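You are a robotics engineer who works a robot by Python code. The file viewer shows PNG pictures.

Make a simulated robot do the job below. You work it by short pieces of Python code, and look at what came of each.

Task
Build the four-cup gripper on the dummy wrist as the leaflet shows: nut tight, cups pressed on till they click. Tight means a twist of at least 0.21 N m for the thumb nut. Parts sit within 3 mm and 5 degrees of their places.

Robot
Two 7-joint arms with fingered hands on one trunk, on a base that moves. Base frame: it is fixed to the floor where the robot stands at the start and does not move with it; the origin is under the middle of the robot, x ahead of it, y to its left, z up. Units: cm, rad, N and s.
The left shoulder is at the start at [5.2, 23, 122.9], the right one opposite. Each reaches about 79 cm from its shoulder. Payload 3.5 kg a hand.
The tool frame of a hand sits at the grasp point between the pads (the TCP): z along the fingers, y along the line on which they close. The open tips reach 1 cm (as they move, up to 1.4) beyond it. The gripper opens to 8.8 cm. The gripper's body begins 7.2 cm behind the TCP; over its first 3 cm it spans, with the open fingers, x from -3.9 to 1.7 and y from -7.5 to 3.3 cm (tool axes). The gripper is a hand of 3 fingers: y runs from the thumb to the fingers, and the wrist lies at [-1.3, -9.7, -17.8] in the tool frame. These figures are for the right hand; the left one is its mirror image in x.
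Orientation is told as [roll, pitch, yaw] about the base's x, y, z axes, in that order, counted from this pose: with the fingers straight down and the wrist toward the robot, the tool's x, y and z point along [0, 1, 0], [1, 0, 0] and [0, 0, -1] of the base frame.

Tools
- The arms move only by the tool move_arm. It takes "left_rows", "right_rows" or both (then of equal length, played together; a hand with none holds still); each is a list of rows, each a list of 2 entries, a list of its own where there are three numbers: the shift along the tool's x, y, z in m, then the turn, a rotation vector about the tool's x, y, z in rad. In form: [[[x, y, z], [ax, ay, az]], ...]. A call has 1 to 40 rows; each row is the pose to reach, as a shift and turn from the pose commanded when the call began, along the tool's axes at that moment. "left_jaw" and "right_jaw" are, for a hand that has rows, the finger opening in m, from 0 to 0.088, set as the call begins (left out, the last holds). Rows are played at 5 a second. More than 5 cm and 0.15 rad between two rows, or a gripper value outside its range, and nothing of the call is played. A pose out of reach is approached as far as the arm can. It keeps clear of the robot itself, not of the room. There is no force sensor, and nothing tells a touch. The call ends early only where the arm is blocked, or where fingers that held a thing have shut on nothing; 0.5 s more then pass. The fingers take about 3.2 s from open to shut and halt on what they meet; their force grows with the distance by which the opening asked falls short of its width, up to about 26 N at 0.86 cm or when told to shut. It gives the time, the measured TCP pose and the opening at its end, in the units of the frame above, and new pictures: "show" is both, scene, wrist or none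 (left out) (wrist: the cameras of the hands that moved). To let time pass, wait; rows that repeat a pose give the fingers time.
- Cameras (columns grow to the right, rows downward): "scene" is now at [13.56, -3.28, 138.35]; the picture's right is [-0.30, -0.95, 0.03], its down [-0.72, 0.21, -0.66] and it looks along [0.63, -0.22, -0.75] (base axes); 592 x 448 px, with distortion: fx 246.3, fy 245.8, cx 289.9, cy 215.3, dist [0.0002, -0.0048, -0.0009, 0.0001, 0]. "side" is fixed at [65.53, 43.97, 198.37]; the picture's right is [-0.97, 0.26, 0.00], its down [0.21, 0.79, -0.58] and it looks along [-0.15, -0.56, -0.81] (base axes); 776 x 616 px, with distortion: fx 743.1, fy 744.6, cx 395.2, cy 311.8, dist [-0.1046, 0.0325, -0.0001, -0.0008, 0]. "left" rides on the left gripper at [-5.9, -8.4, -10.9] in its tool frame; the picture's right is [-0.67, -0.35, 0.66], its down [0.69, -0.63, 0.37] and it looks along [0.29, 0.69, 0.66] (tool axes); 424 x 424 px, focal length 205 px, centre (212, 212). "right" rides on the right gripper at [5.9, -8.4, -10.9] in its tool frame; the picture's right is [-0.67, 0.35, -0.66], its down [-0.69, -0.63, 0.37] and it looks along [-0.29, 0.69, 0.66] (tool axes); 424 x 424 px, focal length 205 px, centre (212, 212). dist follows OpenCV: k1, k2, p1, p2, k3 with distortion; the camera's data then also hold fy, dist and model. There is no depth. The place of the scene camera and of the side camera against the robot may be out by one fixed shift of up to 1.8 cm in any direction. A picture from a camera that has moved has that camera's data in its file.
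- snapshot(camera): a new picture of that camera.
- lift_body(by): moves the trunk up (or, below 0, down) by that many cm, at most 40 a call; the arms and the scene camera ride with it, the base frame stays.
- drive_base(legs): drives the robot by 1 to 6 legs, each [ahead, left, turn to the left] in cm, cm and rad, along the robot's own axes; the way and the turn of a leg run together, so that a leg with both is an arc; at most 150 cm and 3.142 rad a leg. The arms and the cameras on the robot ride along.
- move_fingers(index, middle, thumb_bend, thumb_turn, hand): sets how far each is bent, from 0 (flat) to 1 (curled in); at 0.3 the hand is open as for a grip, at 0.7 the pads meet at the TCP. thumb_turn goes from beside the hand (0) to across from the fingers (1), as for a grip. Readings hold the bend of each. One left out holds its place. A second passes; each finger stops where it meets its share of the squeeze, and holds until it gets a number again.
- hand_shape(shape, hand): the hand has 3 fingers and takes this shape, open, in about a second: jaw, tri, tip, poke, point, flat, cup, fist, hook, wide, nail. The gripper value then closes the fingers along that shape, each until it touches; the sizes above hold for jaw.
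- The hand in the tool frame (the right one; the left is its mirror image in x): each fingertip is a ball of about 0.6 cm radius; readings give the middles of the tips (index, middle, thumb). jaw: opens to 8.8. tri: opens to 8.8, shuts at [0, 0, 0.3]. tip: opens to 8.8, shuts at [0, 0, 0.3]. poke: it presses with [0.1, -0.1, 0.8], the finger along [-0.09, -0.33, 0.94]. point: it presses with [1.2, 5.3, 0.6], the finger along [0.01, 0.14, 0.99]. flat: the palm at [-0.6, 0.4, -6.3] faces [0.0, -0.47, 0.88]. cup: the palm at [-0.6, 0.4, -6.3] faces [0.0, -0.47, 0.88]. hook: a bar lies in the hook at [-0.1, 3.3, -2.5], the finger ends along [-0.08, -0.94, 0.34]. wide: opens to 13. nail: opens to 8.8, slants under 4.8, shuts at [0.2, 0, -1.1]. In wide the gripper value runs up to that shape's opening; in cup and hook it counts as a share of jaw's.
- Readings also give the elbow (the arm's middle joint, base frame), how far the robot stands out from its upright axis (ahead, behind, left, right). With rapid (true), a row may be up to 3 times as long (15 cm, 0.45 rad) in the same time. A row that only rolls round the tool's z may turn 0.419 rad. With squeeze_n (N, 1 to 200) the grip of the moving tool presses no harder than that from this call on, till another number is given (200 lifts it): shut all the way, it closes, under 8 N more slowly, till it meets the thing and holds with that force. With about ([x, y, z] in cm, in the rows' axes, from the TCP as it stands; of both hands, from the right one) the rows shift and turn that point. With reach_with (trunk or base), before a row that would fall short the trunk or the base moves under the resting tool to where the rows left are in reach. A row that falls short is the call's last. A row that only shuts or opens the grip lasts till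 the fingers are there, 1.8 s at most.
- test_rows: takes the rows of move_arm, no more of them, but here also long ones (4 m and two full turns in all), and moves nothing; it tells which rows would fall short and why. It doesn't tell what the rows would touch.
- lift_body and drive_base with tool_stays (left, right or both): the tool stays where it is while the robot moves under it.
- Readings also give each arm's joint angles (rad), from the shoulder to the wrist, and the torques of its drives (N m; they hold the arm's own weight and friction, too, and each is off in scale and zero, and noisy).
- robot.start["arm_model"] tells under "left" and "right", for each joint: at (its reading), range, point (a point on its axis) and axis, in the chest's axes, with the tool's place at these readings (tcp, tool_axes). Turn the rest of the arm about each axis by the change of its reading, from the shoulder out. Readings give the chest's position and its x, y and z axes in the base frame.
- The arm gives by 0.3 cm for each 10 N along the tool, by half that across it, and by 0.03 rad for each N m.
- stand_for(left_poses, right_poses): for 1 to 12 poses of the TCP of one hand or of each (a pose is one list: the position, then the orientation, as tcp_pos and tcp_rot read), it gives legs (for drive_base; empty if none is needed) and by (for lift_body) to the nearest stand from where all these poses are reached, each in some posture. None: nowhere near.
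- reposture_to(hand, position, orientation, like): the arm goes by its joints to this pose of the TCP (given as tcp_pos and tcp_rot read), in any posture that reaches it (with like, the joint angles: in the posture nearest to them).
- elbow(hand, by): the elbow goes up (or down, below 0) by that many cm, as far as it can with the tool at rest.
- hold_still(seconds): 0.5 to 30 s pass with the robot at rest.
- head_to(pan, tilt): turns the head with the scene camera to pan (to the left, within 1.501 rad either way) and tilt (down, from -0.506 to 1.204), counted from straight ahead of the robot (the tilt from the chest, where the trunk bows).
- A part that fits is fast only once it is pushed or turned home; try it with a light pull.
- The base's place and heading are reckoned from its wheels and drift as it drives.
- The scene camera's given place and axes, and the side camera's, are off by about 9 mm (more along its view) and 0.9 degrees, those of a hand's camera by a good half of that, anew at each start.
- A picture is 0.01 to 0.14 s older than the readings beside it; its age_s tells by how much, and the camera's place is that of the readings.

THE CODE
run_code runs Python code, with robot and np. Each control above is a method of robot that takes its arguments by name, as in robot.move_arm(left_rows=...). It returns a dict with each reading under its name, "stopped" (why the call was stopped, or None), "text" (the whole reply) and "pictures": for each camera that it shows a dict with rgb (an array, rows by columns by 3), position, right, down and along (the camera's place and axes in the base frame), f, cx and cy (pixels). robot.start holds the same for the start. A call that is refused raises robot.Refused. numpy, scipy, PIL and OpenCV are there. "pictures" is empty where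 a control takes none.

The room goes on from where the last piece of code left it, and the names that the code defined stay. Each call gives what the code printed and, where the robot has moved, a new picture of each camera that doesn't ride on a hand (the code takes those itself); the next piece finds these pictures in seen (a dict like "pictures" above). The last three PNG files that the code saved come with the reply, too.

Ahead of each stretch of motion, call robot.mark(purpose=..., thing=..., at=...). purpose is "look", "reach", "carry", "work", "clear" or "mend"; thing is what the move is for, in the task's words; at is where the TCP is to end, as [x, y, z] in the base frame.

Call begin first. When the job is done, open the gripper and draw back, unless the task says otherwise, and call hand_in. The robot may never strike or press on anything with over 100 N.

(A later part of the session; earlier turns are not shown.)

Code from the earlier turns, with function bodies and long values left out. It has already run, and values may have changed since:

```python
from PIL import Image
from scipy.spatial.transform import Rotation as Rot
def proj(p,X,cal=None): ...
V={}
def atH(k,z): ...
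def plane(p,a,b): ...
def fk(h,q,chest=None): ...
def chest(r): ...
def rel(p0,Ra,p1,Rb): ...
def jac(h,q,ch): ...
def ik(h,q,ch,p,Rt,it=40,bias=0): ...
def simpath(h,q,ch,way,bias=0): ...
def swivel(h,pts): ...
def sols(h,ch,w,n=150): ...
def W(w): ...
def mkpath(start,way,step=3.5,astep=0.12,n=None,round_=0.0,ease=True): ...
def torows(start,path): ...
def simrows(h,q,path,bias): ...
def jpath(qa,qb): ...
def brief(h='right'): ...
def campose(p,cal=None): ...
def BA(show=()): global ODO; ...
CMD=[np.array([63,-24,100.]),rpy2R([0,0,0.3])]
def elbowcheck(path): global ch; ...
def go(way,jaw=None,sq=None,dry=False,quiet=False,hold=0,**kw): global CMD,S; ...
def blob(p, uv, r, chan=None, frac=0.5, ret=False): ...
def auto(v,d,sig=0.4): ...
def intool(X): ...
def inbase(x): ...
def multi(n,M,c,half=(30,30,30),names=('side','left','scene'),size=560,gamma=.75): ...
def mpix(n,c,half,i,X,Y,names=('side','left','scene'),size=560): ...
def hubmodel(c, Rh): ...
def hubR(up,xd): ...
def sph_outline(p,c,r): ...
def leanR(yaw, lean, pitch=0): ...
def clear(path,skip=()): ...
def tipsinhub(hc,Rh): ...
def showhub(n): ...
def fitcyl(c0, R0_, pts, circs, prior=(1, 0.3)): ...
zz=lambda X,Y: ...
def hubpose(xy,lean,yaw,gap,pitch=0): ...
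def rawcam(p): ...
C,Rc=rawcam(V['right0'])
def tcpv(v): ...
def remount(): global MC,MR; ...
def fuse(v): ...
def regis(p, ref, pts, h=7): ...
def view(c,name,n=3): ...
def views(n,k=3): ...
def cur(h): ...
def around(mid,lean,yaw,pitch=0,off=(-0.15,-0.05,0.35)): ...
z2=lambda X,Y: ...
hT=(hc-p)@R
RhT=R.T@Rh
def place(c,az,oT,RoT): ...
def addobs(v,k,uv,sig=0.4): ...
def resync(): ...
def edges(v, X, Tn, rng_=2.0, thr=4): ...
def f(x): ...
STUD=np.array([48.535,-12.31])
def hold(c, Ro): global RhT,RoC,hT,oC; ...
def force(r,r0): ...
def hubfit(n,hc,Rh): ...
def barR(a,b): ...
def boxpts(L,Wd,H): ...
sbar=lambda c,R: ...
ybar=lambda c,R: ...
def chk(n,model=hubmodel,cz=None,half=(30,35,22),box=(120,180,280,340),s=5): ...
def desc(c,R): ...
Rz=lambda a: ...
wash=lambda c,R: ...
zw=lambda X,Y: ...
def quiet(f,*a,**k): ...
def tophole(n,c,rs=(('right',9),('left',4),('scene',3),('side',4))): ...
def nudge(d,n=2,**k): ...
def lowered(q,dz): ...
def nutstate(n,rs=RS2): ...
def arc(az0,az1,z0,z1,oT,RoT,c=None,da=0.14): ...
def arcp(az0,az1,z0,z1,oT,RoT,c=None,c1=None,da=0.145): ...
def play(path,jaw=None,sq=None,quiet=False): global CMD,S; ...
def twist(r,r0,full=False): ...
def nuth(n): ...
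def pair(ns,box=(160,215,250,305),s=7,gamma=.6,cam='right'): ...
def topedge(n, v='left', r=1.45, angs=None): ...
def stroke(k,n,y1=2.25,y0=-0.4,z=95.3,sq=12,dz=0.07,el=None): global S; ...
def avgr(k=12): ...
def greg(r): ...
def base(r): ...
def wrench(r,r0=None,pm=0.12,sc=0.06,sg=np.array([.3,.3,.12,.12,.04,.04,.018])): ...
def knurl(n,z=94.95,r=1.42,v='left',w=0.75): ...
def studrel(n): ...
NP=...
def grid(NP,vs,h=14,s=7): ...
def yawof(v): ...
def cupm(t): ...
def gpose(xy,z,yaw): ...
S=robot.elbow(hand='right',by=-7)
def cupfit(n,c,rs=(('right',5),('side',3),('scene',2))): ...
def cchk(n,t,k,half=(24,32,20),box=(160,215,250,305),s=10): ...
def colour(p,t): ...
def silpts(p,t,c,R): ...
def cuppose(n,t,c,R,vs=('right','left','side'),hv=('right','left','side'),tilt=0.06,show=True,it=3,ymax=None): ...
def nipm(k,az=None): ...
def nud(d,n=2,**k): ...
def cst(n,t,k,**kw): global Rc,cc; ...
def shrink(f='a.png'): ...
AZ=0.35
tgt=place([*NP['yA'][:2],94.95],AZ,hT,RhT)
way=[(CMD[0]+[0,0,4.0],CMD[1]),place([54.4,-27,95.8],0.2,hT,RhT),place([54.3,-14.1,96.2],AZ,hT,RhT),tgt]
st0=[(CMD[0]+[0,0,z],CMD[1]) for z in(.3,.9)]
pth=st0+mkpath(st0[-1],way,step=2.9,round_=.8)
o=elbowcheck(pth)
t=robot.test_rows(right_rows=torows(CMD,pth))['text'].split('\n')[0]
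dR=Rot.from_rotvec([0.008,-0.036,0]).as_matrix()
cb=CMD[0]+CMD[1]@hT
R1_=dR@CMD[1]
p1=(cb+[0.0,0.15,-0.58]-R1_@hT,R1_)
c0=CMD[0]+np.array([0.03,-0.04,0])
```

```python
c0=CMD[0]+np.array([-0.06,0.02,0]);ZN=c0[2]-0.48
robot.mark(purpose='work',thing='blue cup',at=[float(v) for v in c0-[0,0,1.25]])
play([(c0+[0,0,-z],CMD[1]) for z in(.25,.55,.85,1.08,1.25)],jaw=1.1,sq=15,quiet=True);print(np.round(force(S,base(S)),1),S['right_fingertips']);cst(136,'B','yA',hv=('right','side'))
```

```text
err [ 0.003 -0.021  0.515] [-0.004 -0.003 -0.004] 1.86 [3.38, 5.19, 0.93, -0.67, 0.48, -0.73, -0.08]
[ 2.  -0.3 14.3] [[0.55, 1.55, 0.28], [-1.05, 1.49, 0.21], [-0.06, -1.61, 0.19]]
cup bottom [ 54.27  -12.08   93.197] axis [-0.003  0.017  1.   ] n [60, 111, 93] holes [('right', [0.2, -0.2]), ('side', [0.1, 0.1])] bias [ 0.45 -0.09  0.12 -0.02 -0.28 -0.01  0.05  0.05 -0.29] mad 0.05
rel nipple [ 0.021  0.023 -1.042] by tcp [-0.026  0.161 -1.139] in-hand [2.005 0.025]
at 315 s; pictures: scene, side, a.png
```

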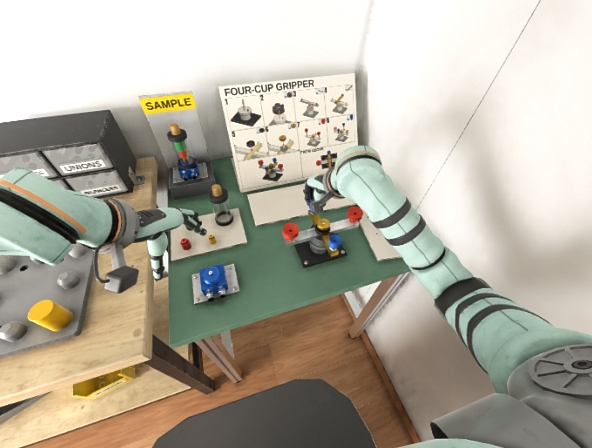

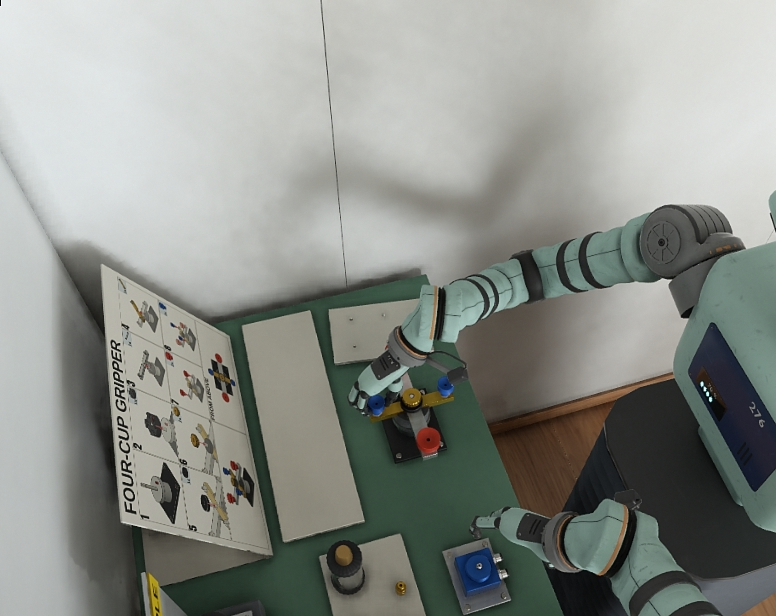

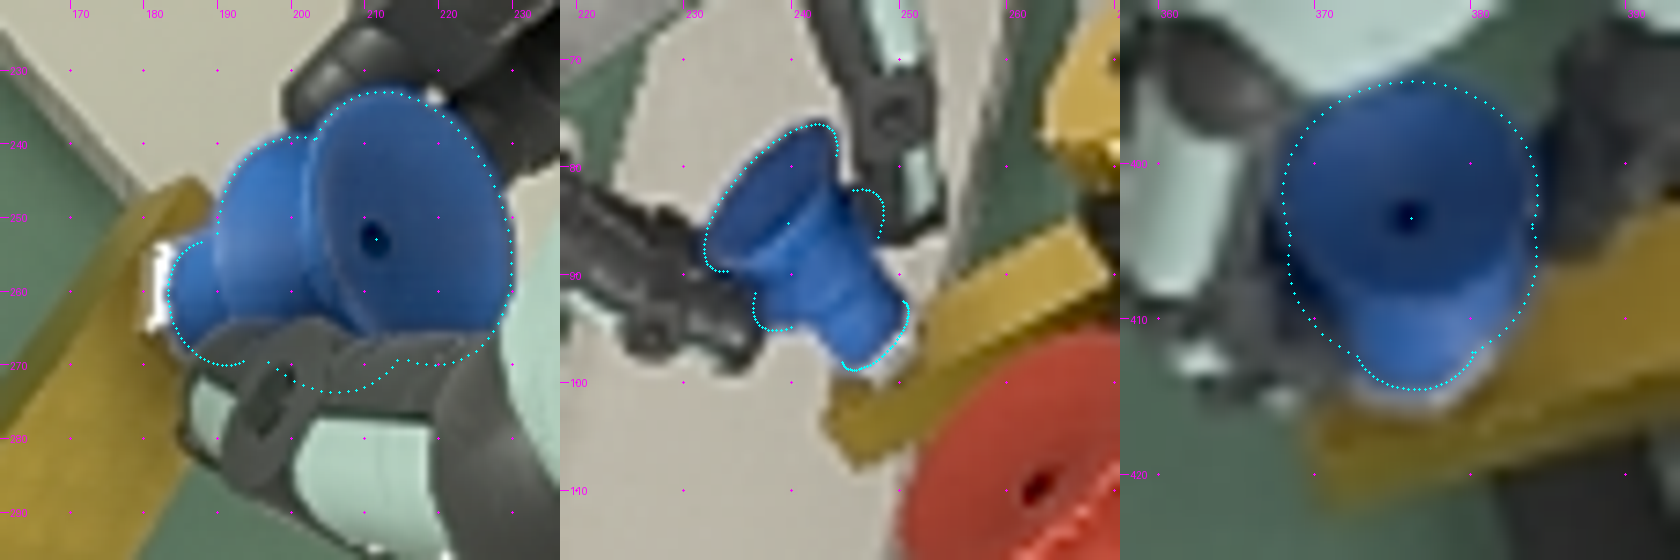

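```python
c0=CMD[0].copy();print(ZN)
robot.mark(purpose='work',thing='blue cup',at=[float(c0[0]),float(c0[1]),float(ZN+.26)])
play([(np.r_[c0[:2],z],CMD[1]) for z in(ZN-.35,ZN,ZN+.26)],quiet=True);print(np.round(force(S,base(S)),1),S['right_fingertips']);cst(137,'B','yA',hv=('right','side'))
pair((135,136,137),(222,66,264,110),13,.8,'left').save('b.png')
```

```text
95.54541554578552
  err [ 0.083 -0.101 -0.265] [-0.001  0.004 -0.004] 1.75 [10.13, 7.08, 5.93, 4.4, -0.53, 0.1, -0.02]
[ 2.   1.6 -4.8] [[0.55, 1.55, 0.28], [-0.94, 1.48, 0.41], [-0.06, -1.61, 0.19]]
cup bottom [ 54.285 -12.1    93.244] axis [-0.011  0.013  1.   ] n [63, 110, 96] holes [('right', [0.1, -0.3]), ('side', [0.1, 0.0])] bias [ 0.24 -0.03  0.12  1.16 -0.28  0.01  0.03  0.08 -0.05] mad 0.05
rel nipple [ 0.036  0.003 -0.995] by tcp [ 0.03   0.013 -0.929] in-hand [0.17  0.228]
at 316 s; pictures: scene, side, a.png, b.png
```

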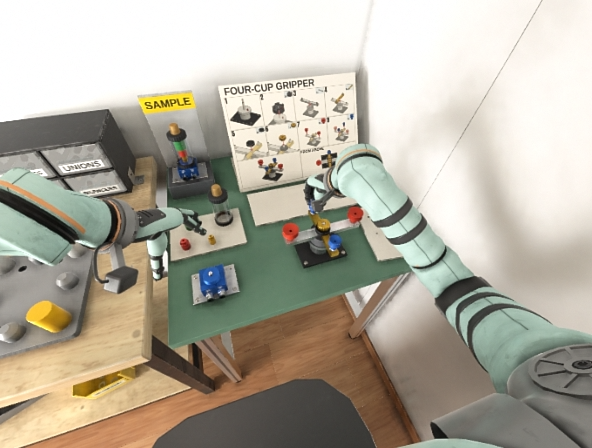

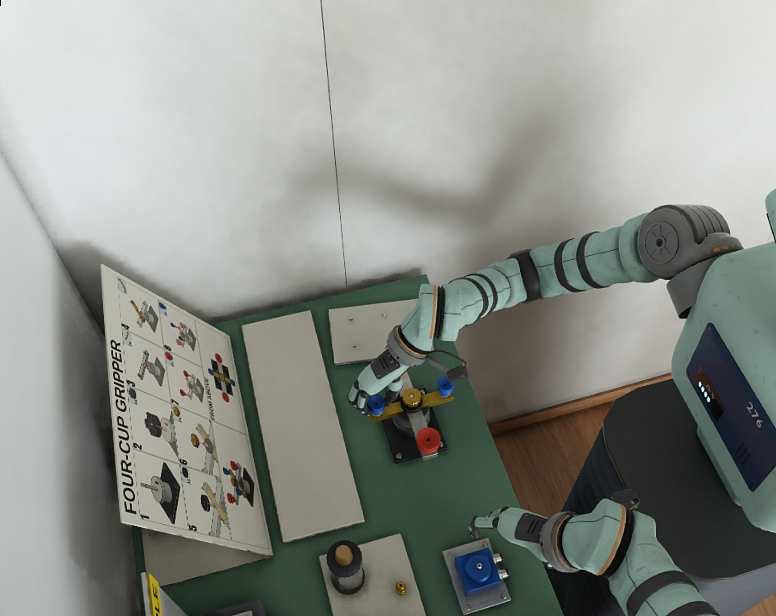

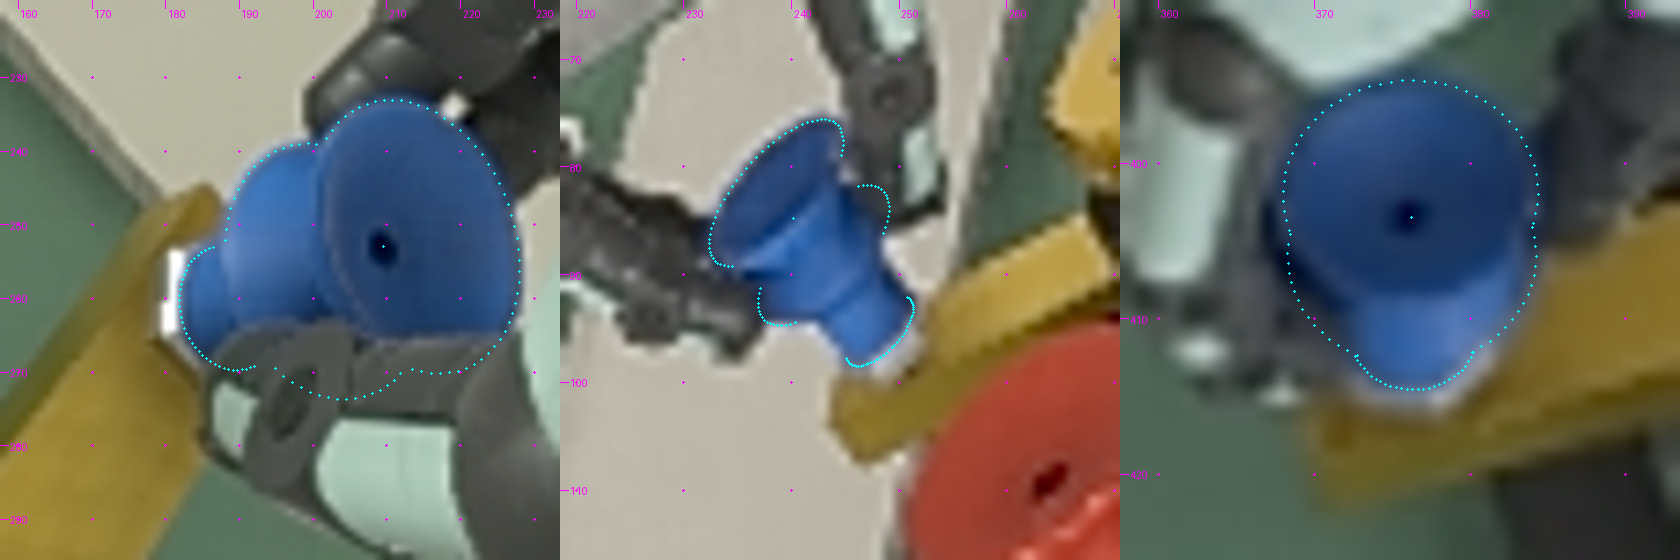

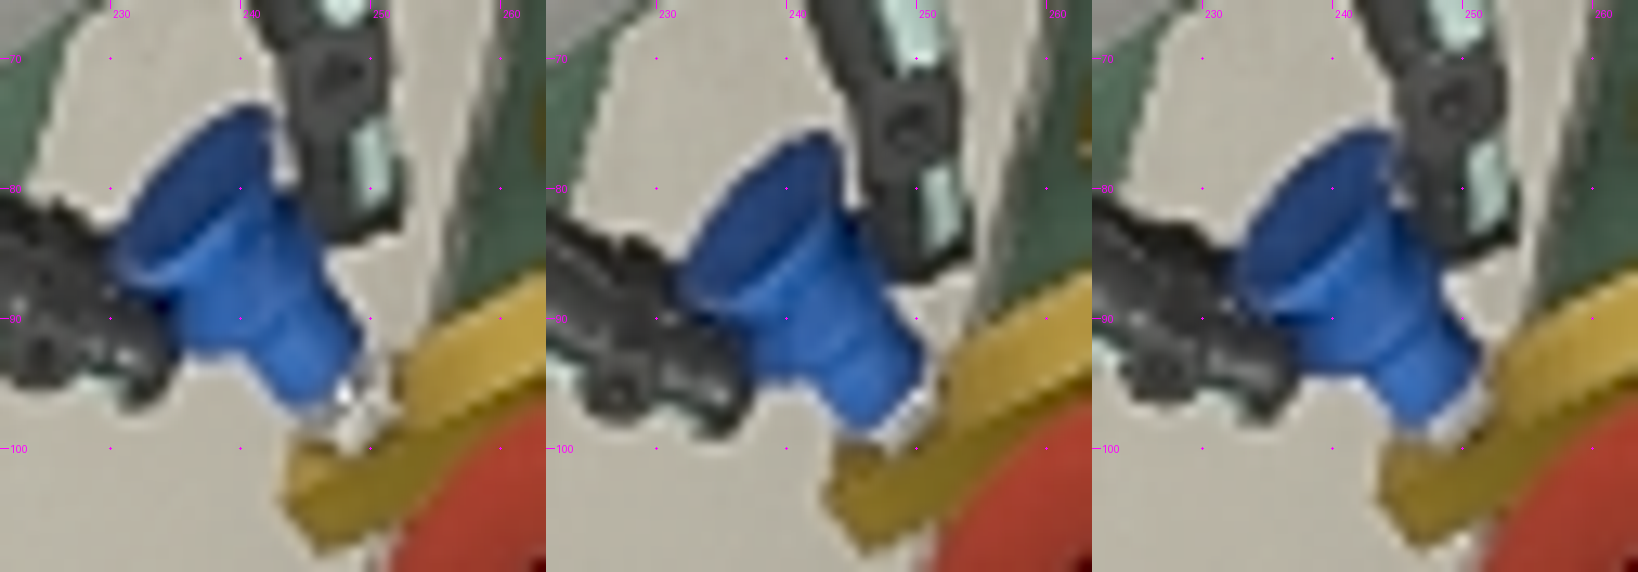

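```python
way=[(np.r_[CMD[0][:2]+[.15,0],100.0],CMD[1]),[53.0,-17.0,108.0,0.3]]
pth=mkpath(tuple(CMD),way,round_=.7,step=2.6);o=elbowcheck(pth);print(np.round([p for p,R in pth],1))
t=robot.test_rows(right_rows=torows(CMD,pth))['text'].split('\n')[0];assert t.startswith('every') and o[:,0].min()>-37,t
robot.mark(purpose='clear',thing='blue cup',at=[53.0,-17.0,108.0])
play([tuple(CMD)],jaw=3.6,quiet=True)
views(138,3);cuppose(138,'B',np.r_[NP['yA'][:2],93.2],np.eye(3),ymax=270,hv=('right','side'),show=False)
play(pth,jaw=8.0)
views(139,4)
for k,t in(('sA','R'),('sB','R'),('yA','B'),('yB','B')):
    print(k,proj(V['right139'],NP[k]));c,Ro=cuppose(139,t,np.r_[NP[k][:2],93.22],np.eye(3),vs=('left','side','scene'),hv=('side','scene'),show=False);print('   rel',c-NP[k])
print('nut',topedge(139),knurl(139),knurl(139,v='side'))
Image.fromarray(V['right139']['rgb']).resize((848,848),Image.BICUBIC).save('a.png')
multi(139,None,[*STUD,93],(70,85,50)).save('b.png')
im=Image.new('RGB',(1552,616));im.paste(Image.fromarray(robot.start['pictures']['side']['rgb']),(0,0));im.paste(Image.fromarray(V['side139']['rgb']),(776,0));im.save('c.png')
```

```text
elbow y min -32.9 (worst -39.6) wrist y -21.1 elbow z 99.1 swivel end 42 err 0.000 q [ 0.7   0.85 -0.01  2.    1.73 -2.18  1.06]
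[[ 54.2 -11.8  97.3]
 [ 54.2 -11.9  99.2]
 [ 54.1 -12.7 101.2]
 [ 53.7 -14.  103.3]
 [ 53.4 -15.2 105.2]
 [ 53.2 -16.2 106.7]
 [ 53.  -17.  108. ]]
  err [-0.157 -0.191 -0.005] [-0.001  0.004 -0.004] 3.56 [9.63, 5.72, 4.68, 2.95, -0.28, 0.16, 0.03]
cup bottom [ 54.293 -12.095  93.214] axis [-0.008  0.007  1.   ] n [105, 124, 101] holes [('right', [0.1, -0.1]), ('side', [0.1, 0.0])] bias [ 0.37 -0.04  0.17  0.97  0.56 -0.05  0.08  0.11 -0.09] mad 0.05
stopped None | t 318.8 pos [52.92, -17.08, 108.04] rot [-0.002, -0.002, 0.3] open 8.03 tips [[0.47, 4.6, 0.26], [-0.9, 4.56, 0.27], [0.04, -4.71, 0.18]]
  q [0.707, 0.866, -0.017, 2.009, 1.738, -2.169, 1.075] tau [9.96, 8.18, 5.14, 1.4, -0.3, 0.17, 0.06] elbow [26.45, -33.37, 106.9] chest [3.8, 11.08, 120.06] out [55.6, 25.1, 45.8, 52.2]
  !! right joints allow a turn about the tool's z of: [1.222, -1.571]
  err [-0.08 -0.08  0.04] [-0.001 -0.003 -0.   ] 8.03 
sA [115.211 334.777]
cup bottom [ 48.968 -20.626  93.205] axis [-0.016  0.05   0.999] n [128, 72, 87] holes [('side', [0.0, 0.1]), ('scene', [-0.0, -0.1])] bias [-0.14  0.01 -0.07  0.02 -0.01  0.03  0.02 -0.01 -0.15] mad 0.03
   rel [ 0.03  -0.145 -1.013]
sB [  5.16  200.981]
cup bottom [48.2   -4.136 93.206] axis [-0.011  0.007  1.   ] n [104, 72, 84] holes [('side', [0.1, 0.0]), ('scene', [-0.1, -0.1])] bias [ 0.01  0.13  0.04  0.03  0.01  0.03 -0.02 -0.05 -0.17] mad 0.03
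   rel [ 0.047 -0.008 -0.997]
yA [113.916 239.198]
cup bottom [ 54.271 -12.069  93.237] axis [-0.005 -0.003  1.   ] n [123, 105, 128] holes [('side', [0.1, -0.0]), ('scene', [0.0, -0.1])] bias [-0.06  0.22 -0.08  0.03  0.01 -0.02 -0.05 -0.07 -0.04] mad 0.03
   rel [ 0.022  0.034 -1.003]
yB [-16.053 320.038]
cup bottom [ 42.873 -12.559  93.19 ] axis [-0.004  0.005  1.   ] n [125, 106, 119] holes [('side', [0.2, 0.0]), ('scene', [-0.1, -0.2])] bias [ 0.06  0.22  0.12  0.04  0.02  0.04 -0.04 -0.02 -0.25] mad 0.03
   rel [ 0.025 -0.042 -1.031]
nut 95.299 (18, 0.05, 6988) (20, 0.34, 1989)
at 319 s; pictures: scene, side, a.png, b.png, c.png
```

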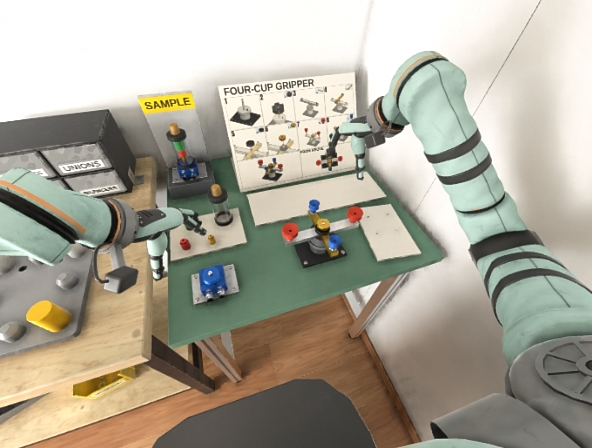

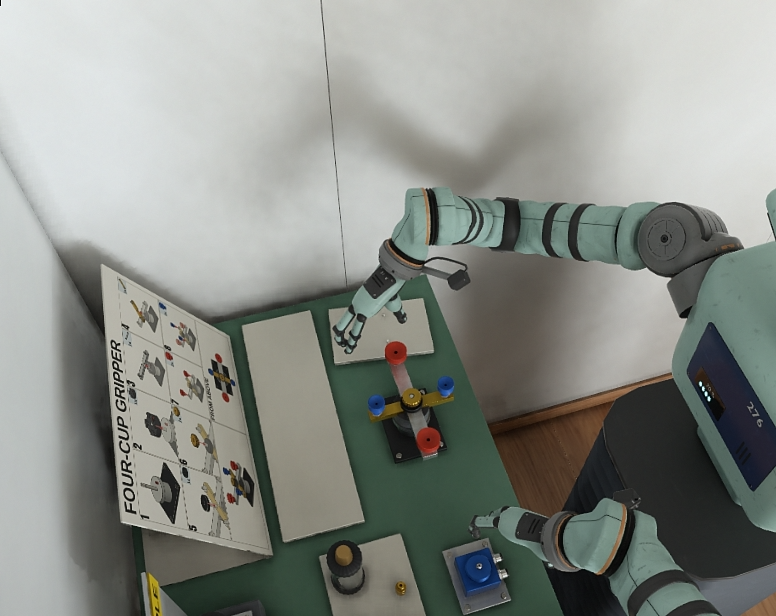

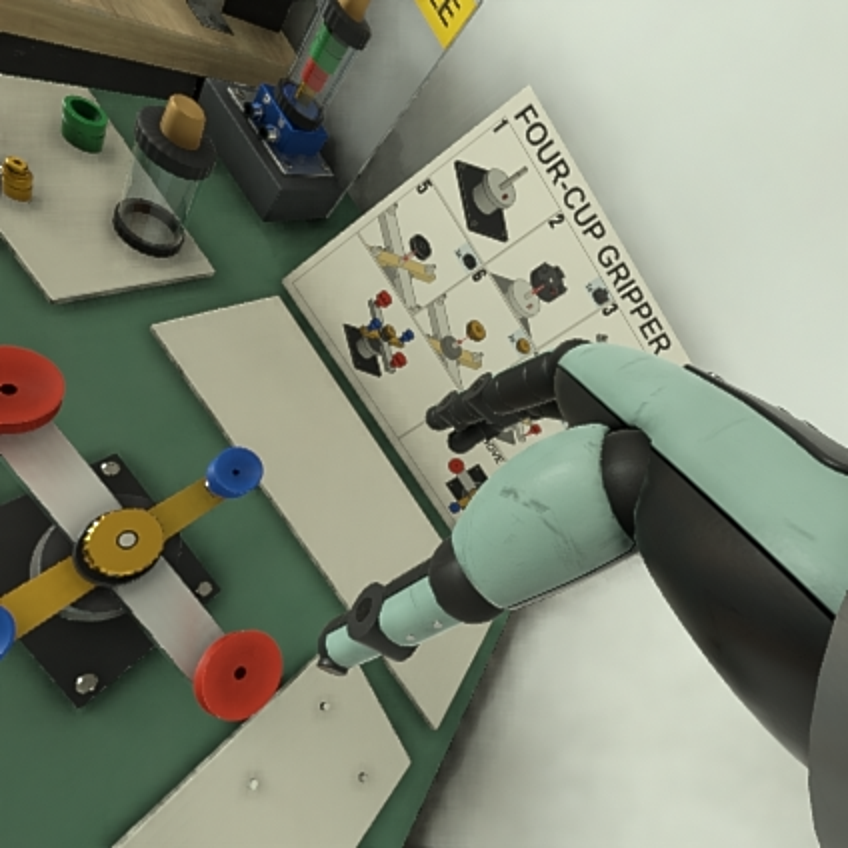

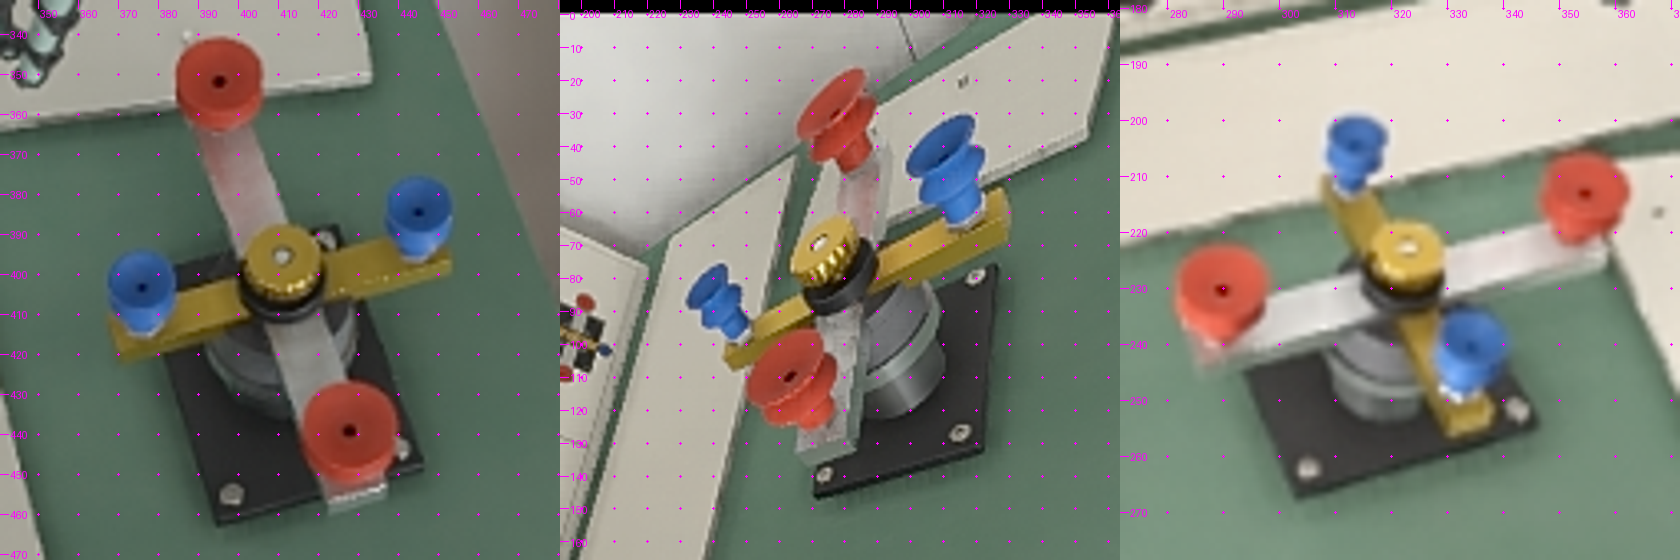

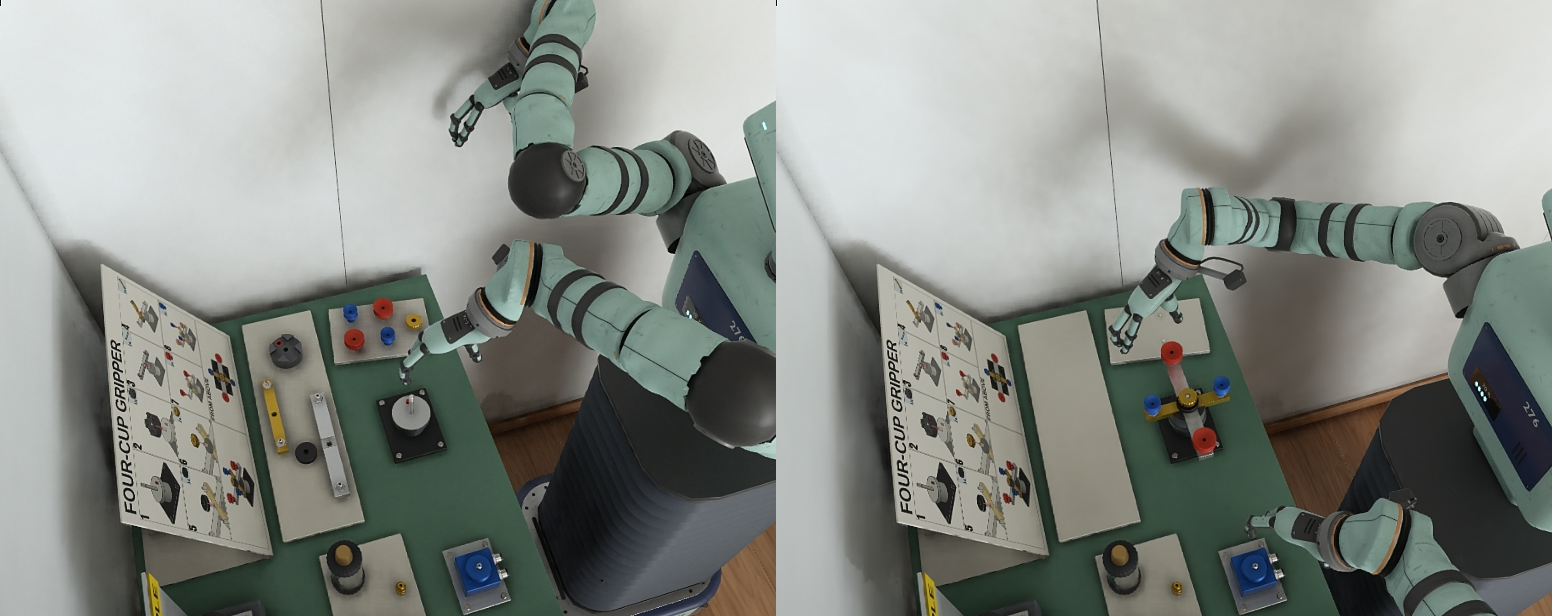

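```python
c,Ro=cuppose(139,'R',np.r_[NP['sA'][:2],93.22],np.eye(3),vs=('right','left','side','scene'),hv=('right','side','scene'),ymax=420);shrink();print(c-NP['sA'],np.degrees(np.arccos(Ro[2,2])))
```

```text
cup bottom [ 48.958 -20.6    93.21 ] axis [-0.015  0.043  0.999] n [74, 127, 72, 88] holes [('right', [-0.0, -0.1]), ('side', [0.0, 0.1]), ('scene', [-0.0, -0.1])] bias [ 0.31 -0.14  0.01 -0.07 -0.84  0.44  0.   -0.01 -0.03  0.01  0.   -0.17] mad 0.03
[ 0.02  -0.118 -1.008] 2.6021585284828315
at 319 s; pictures: a.png
```

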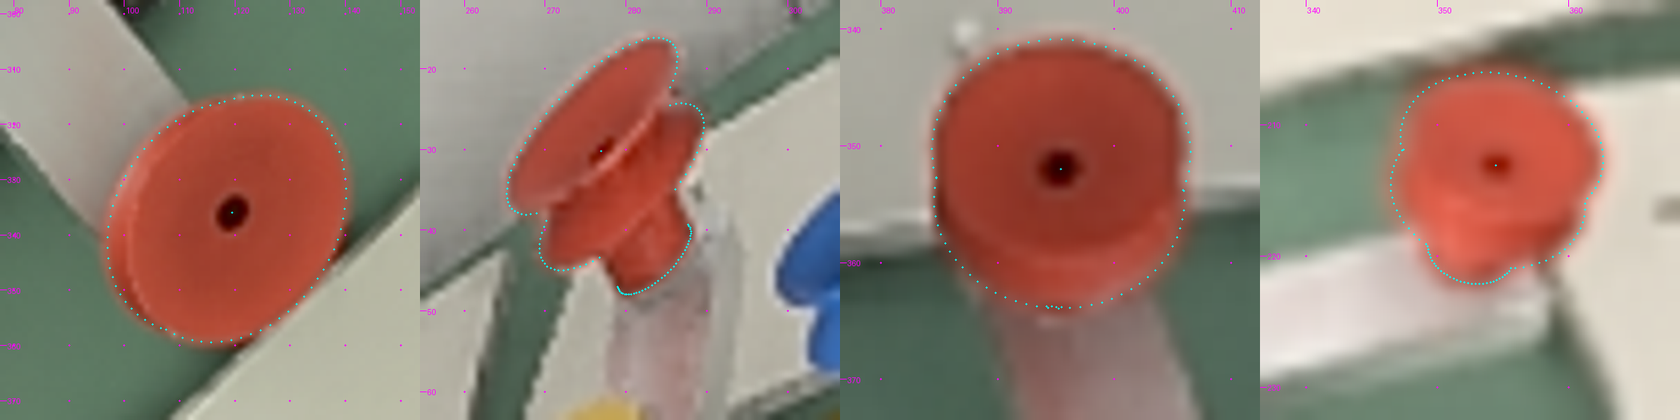

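Request:
hand_in()

```text
Handed in.
```

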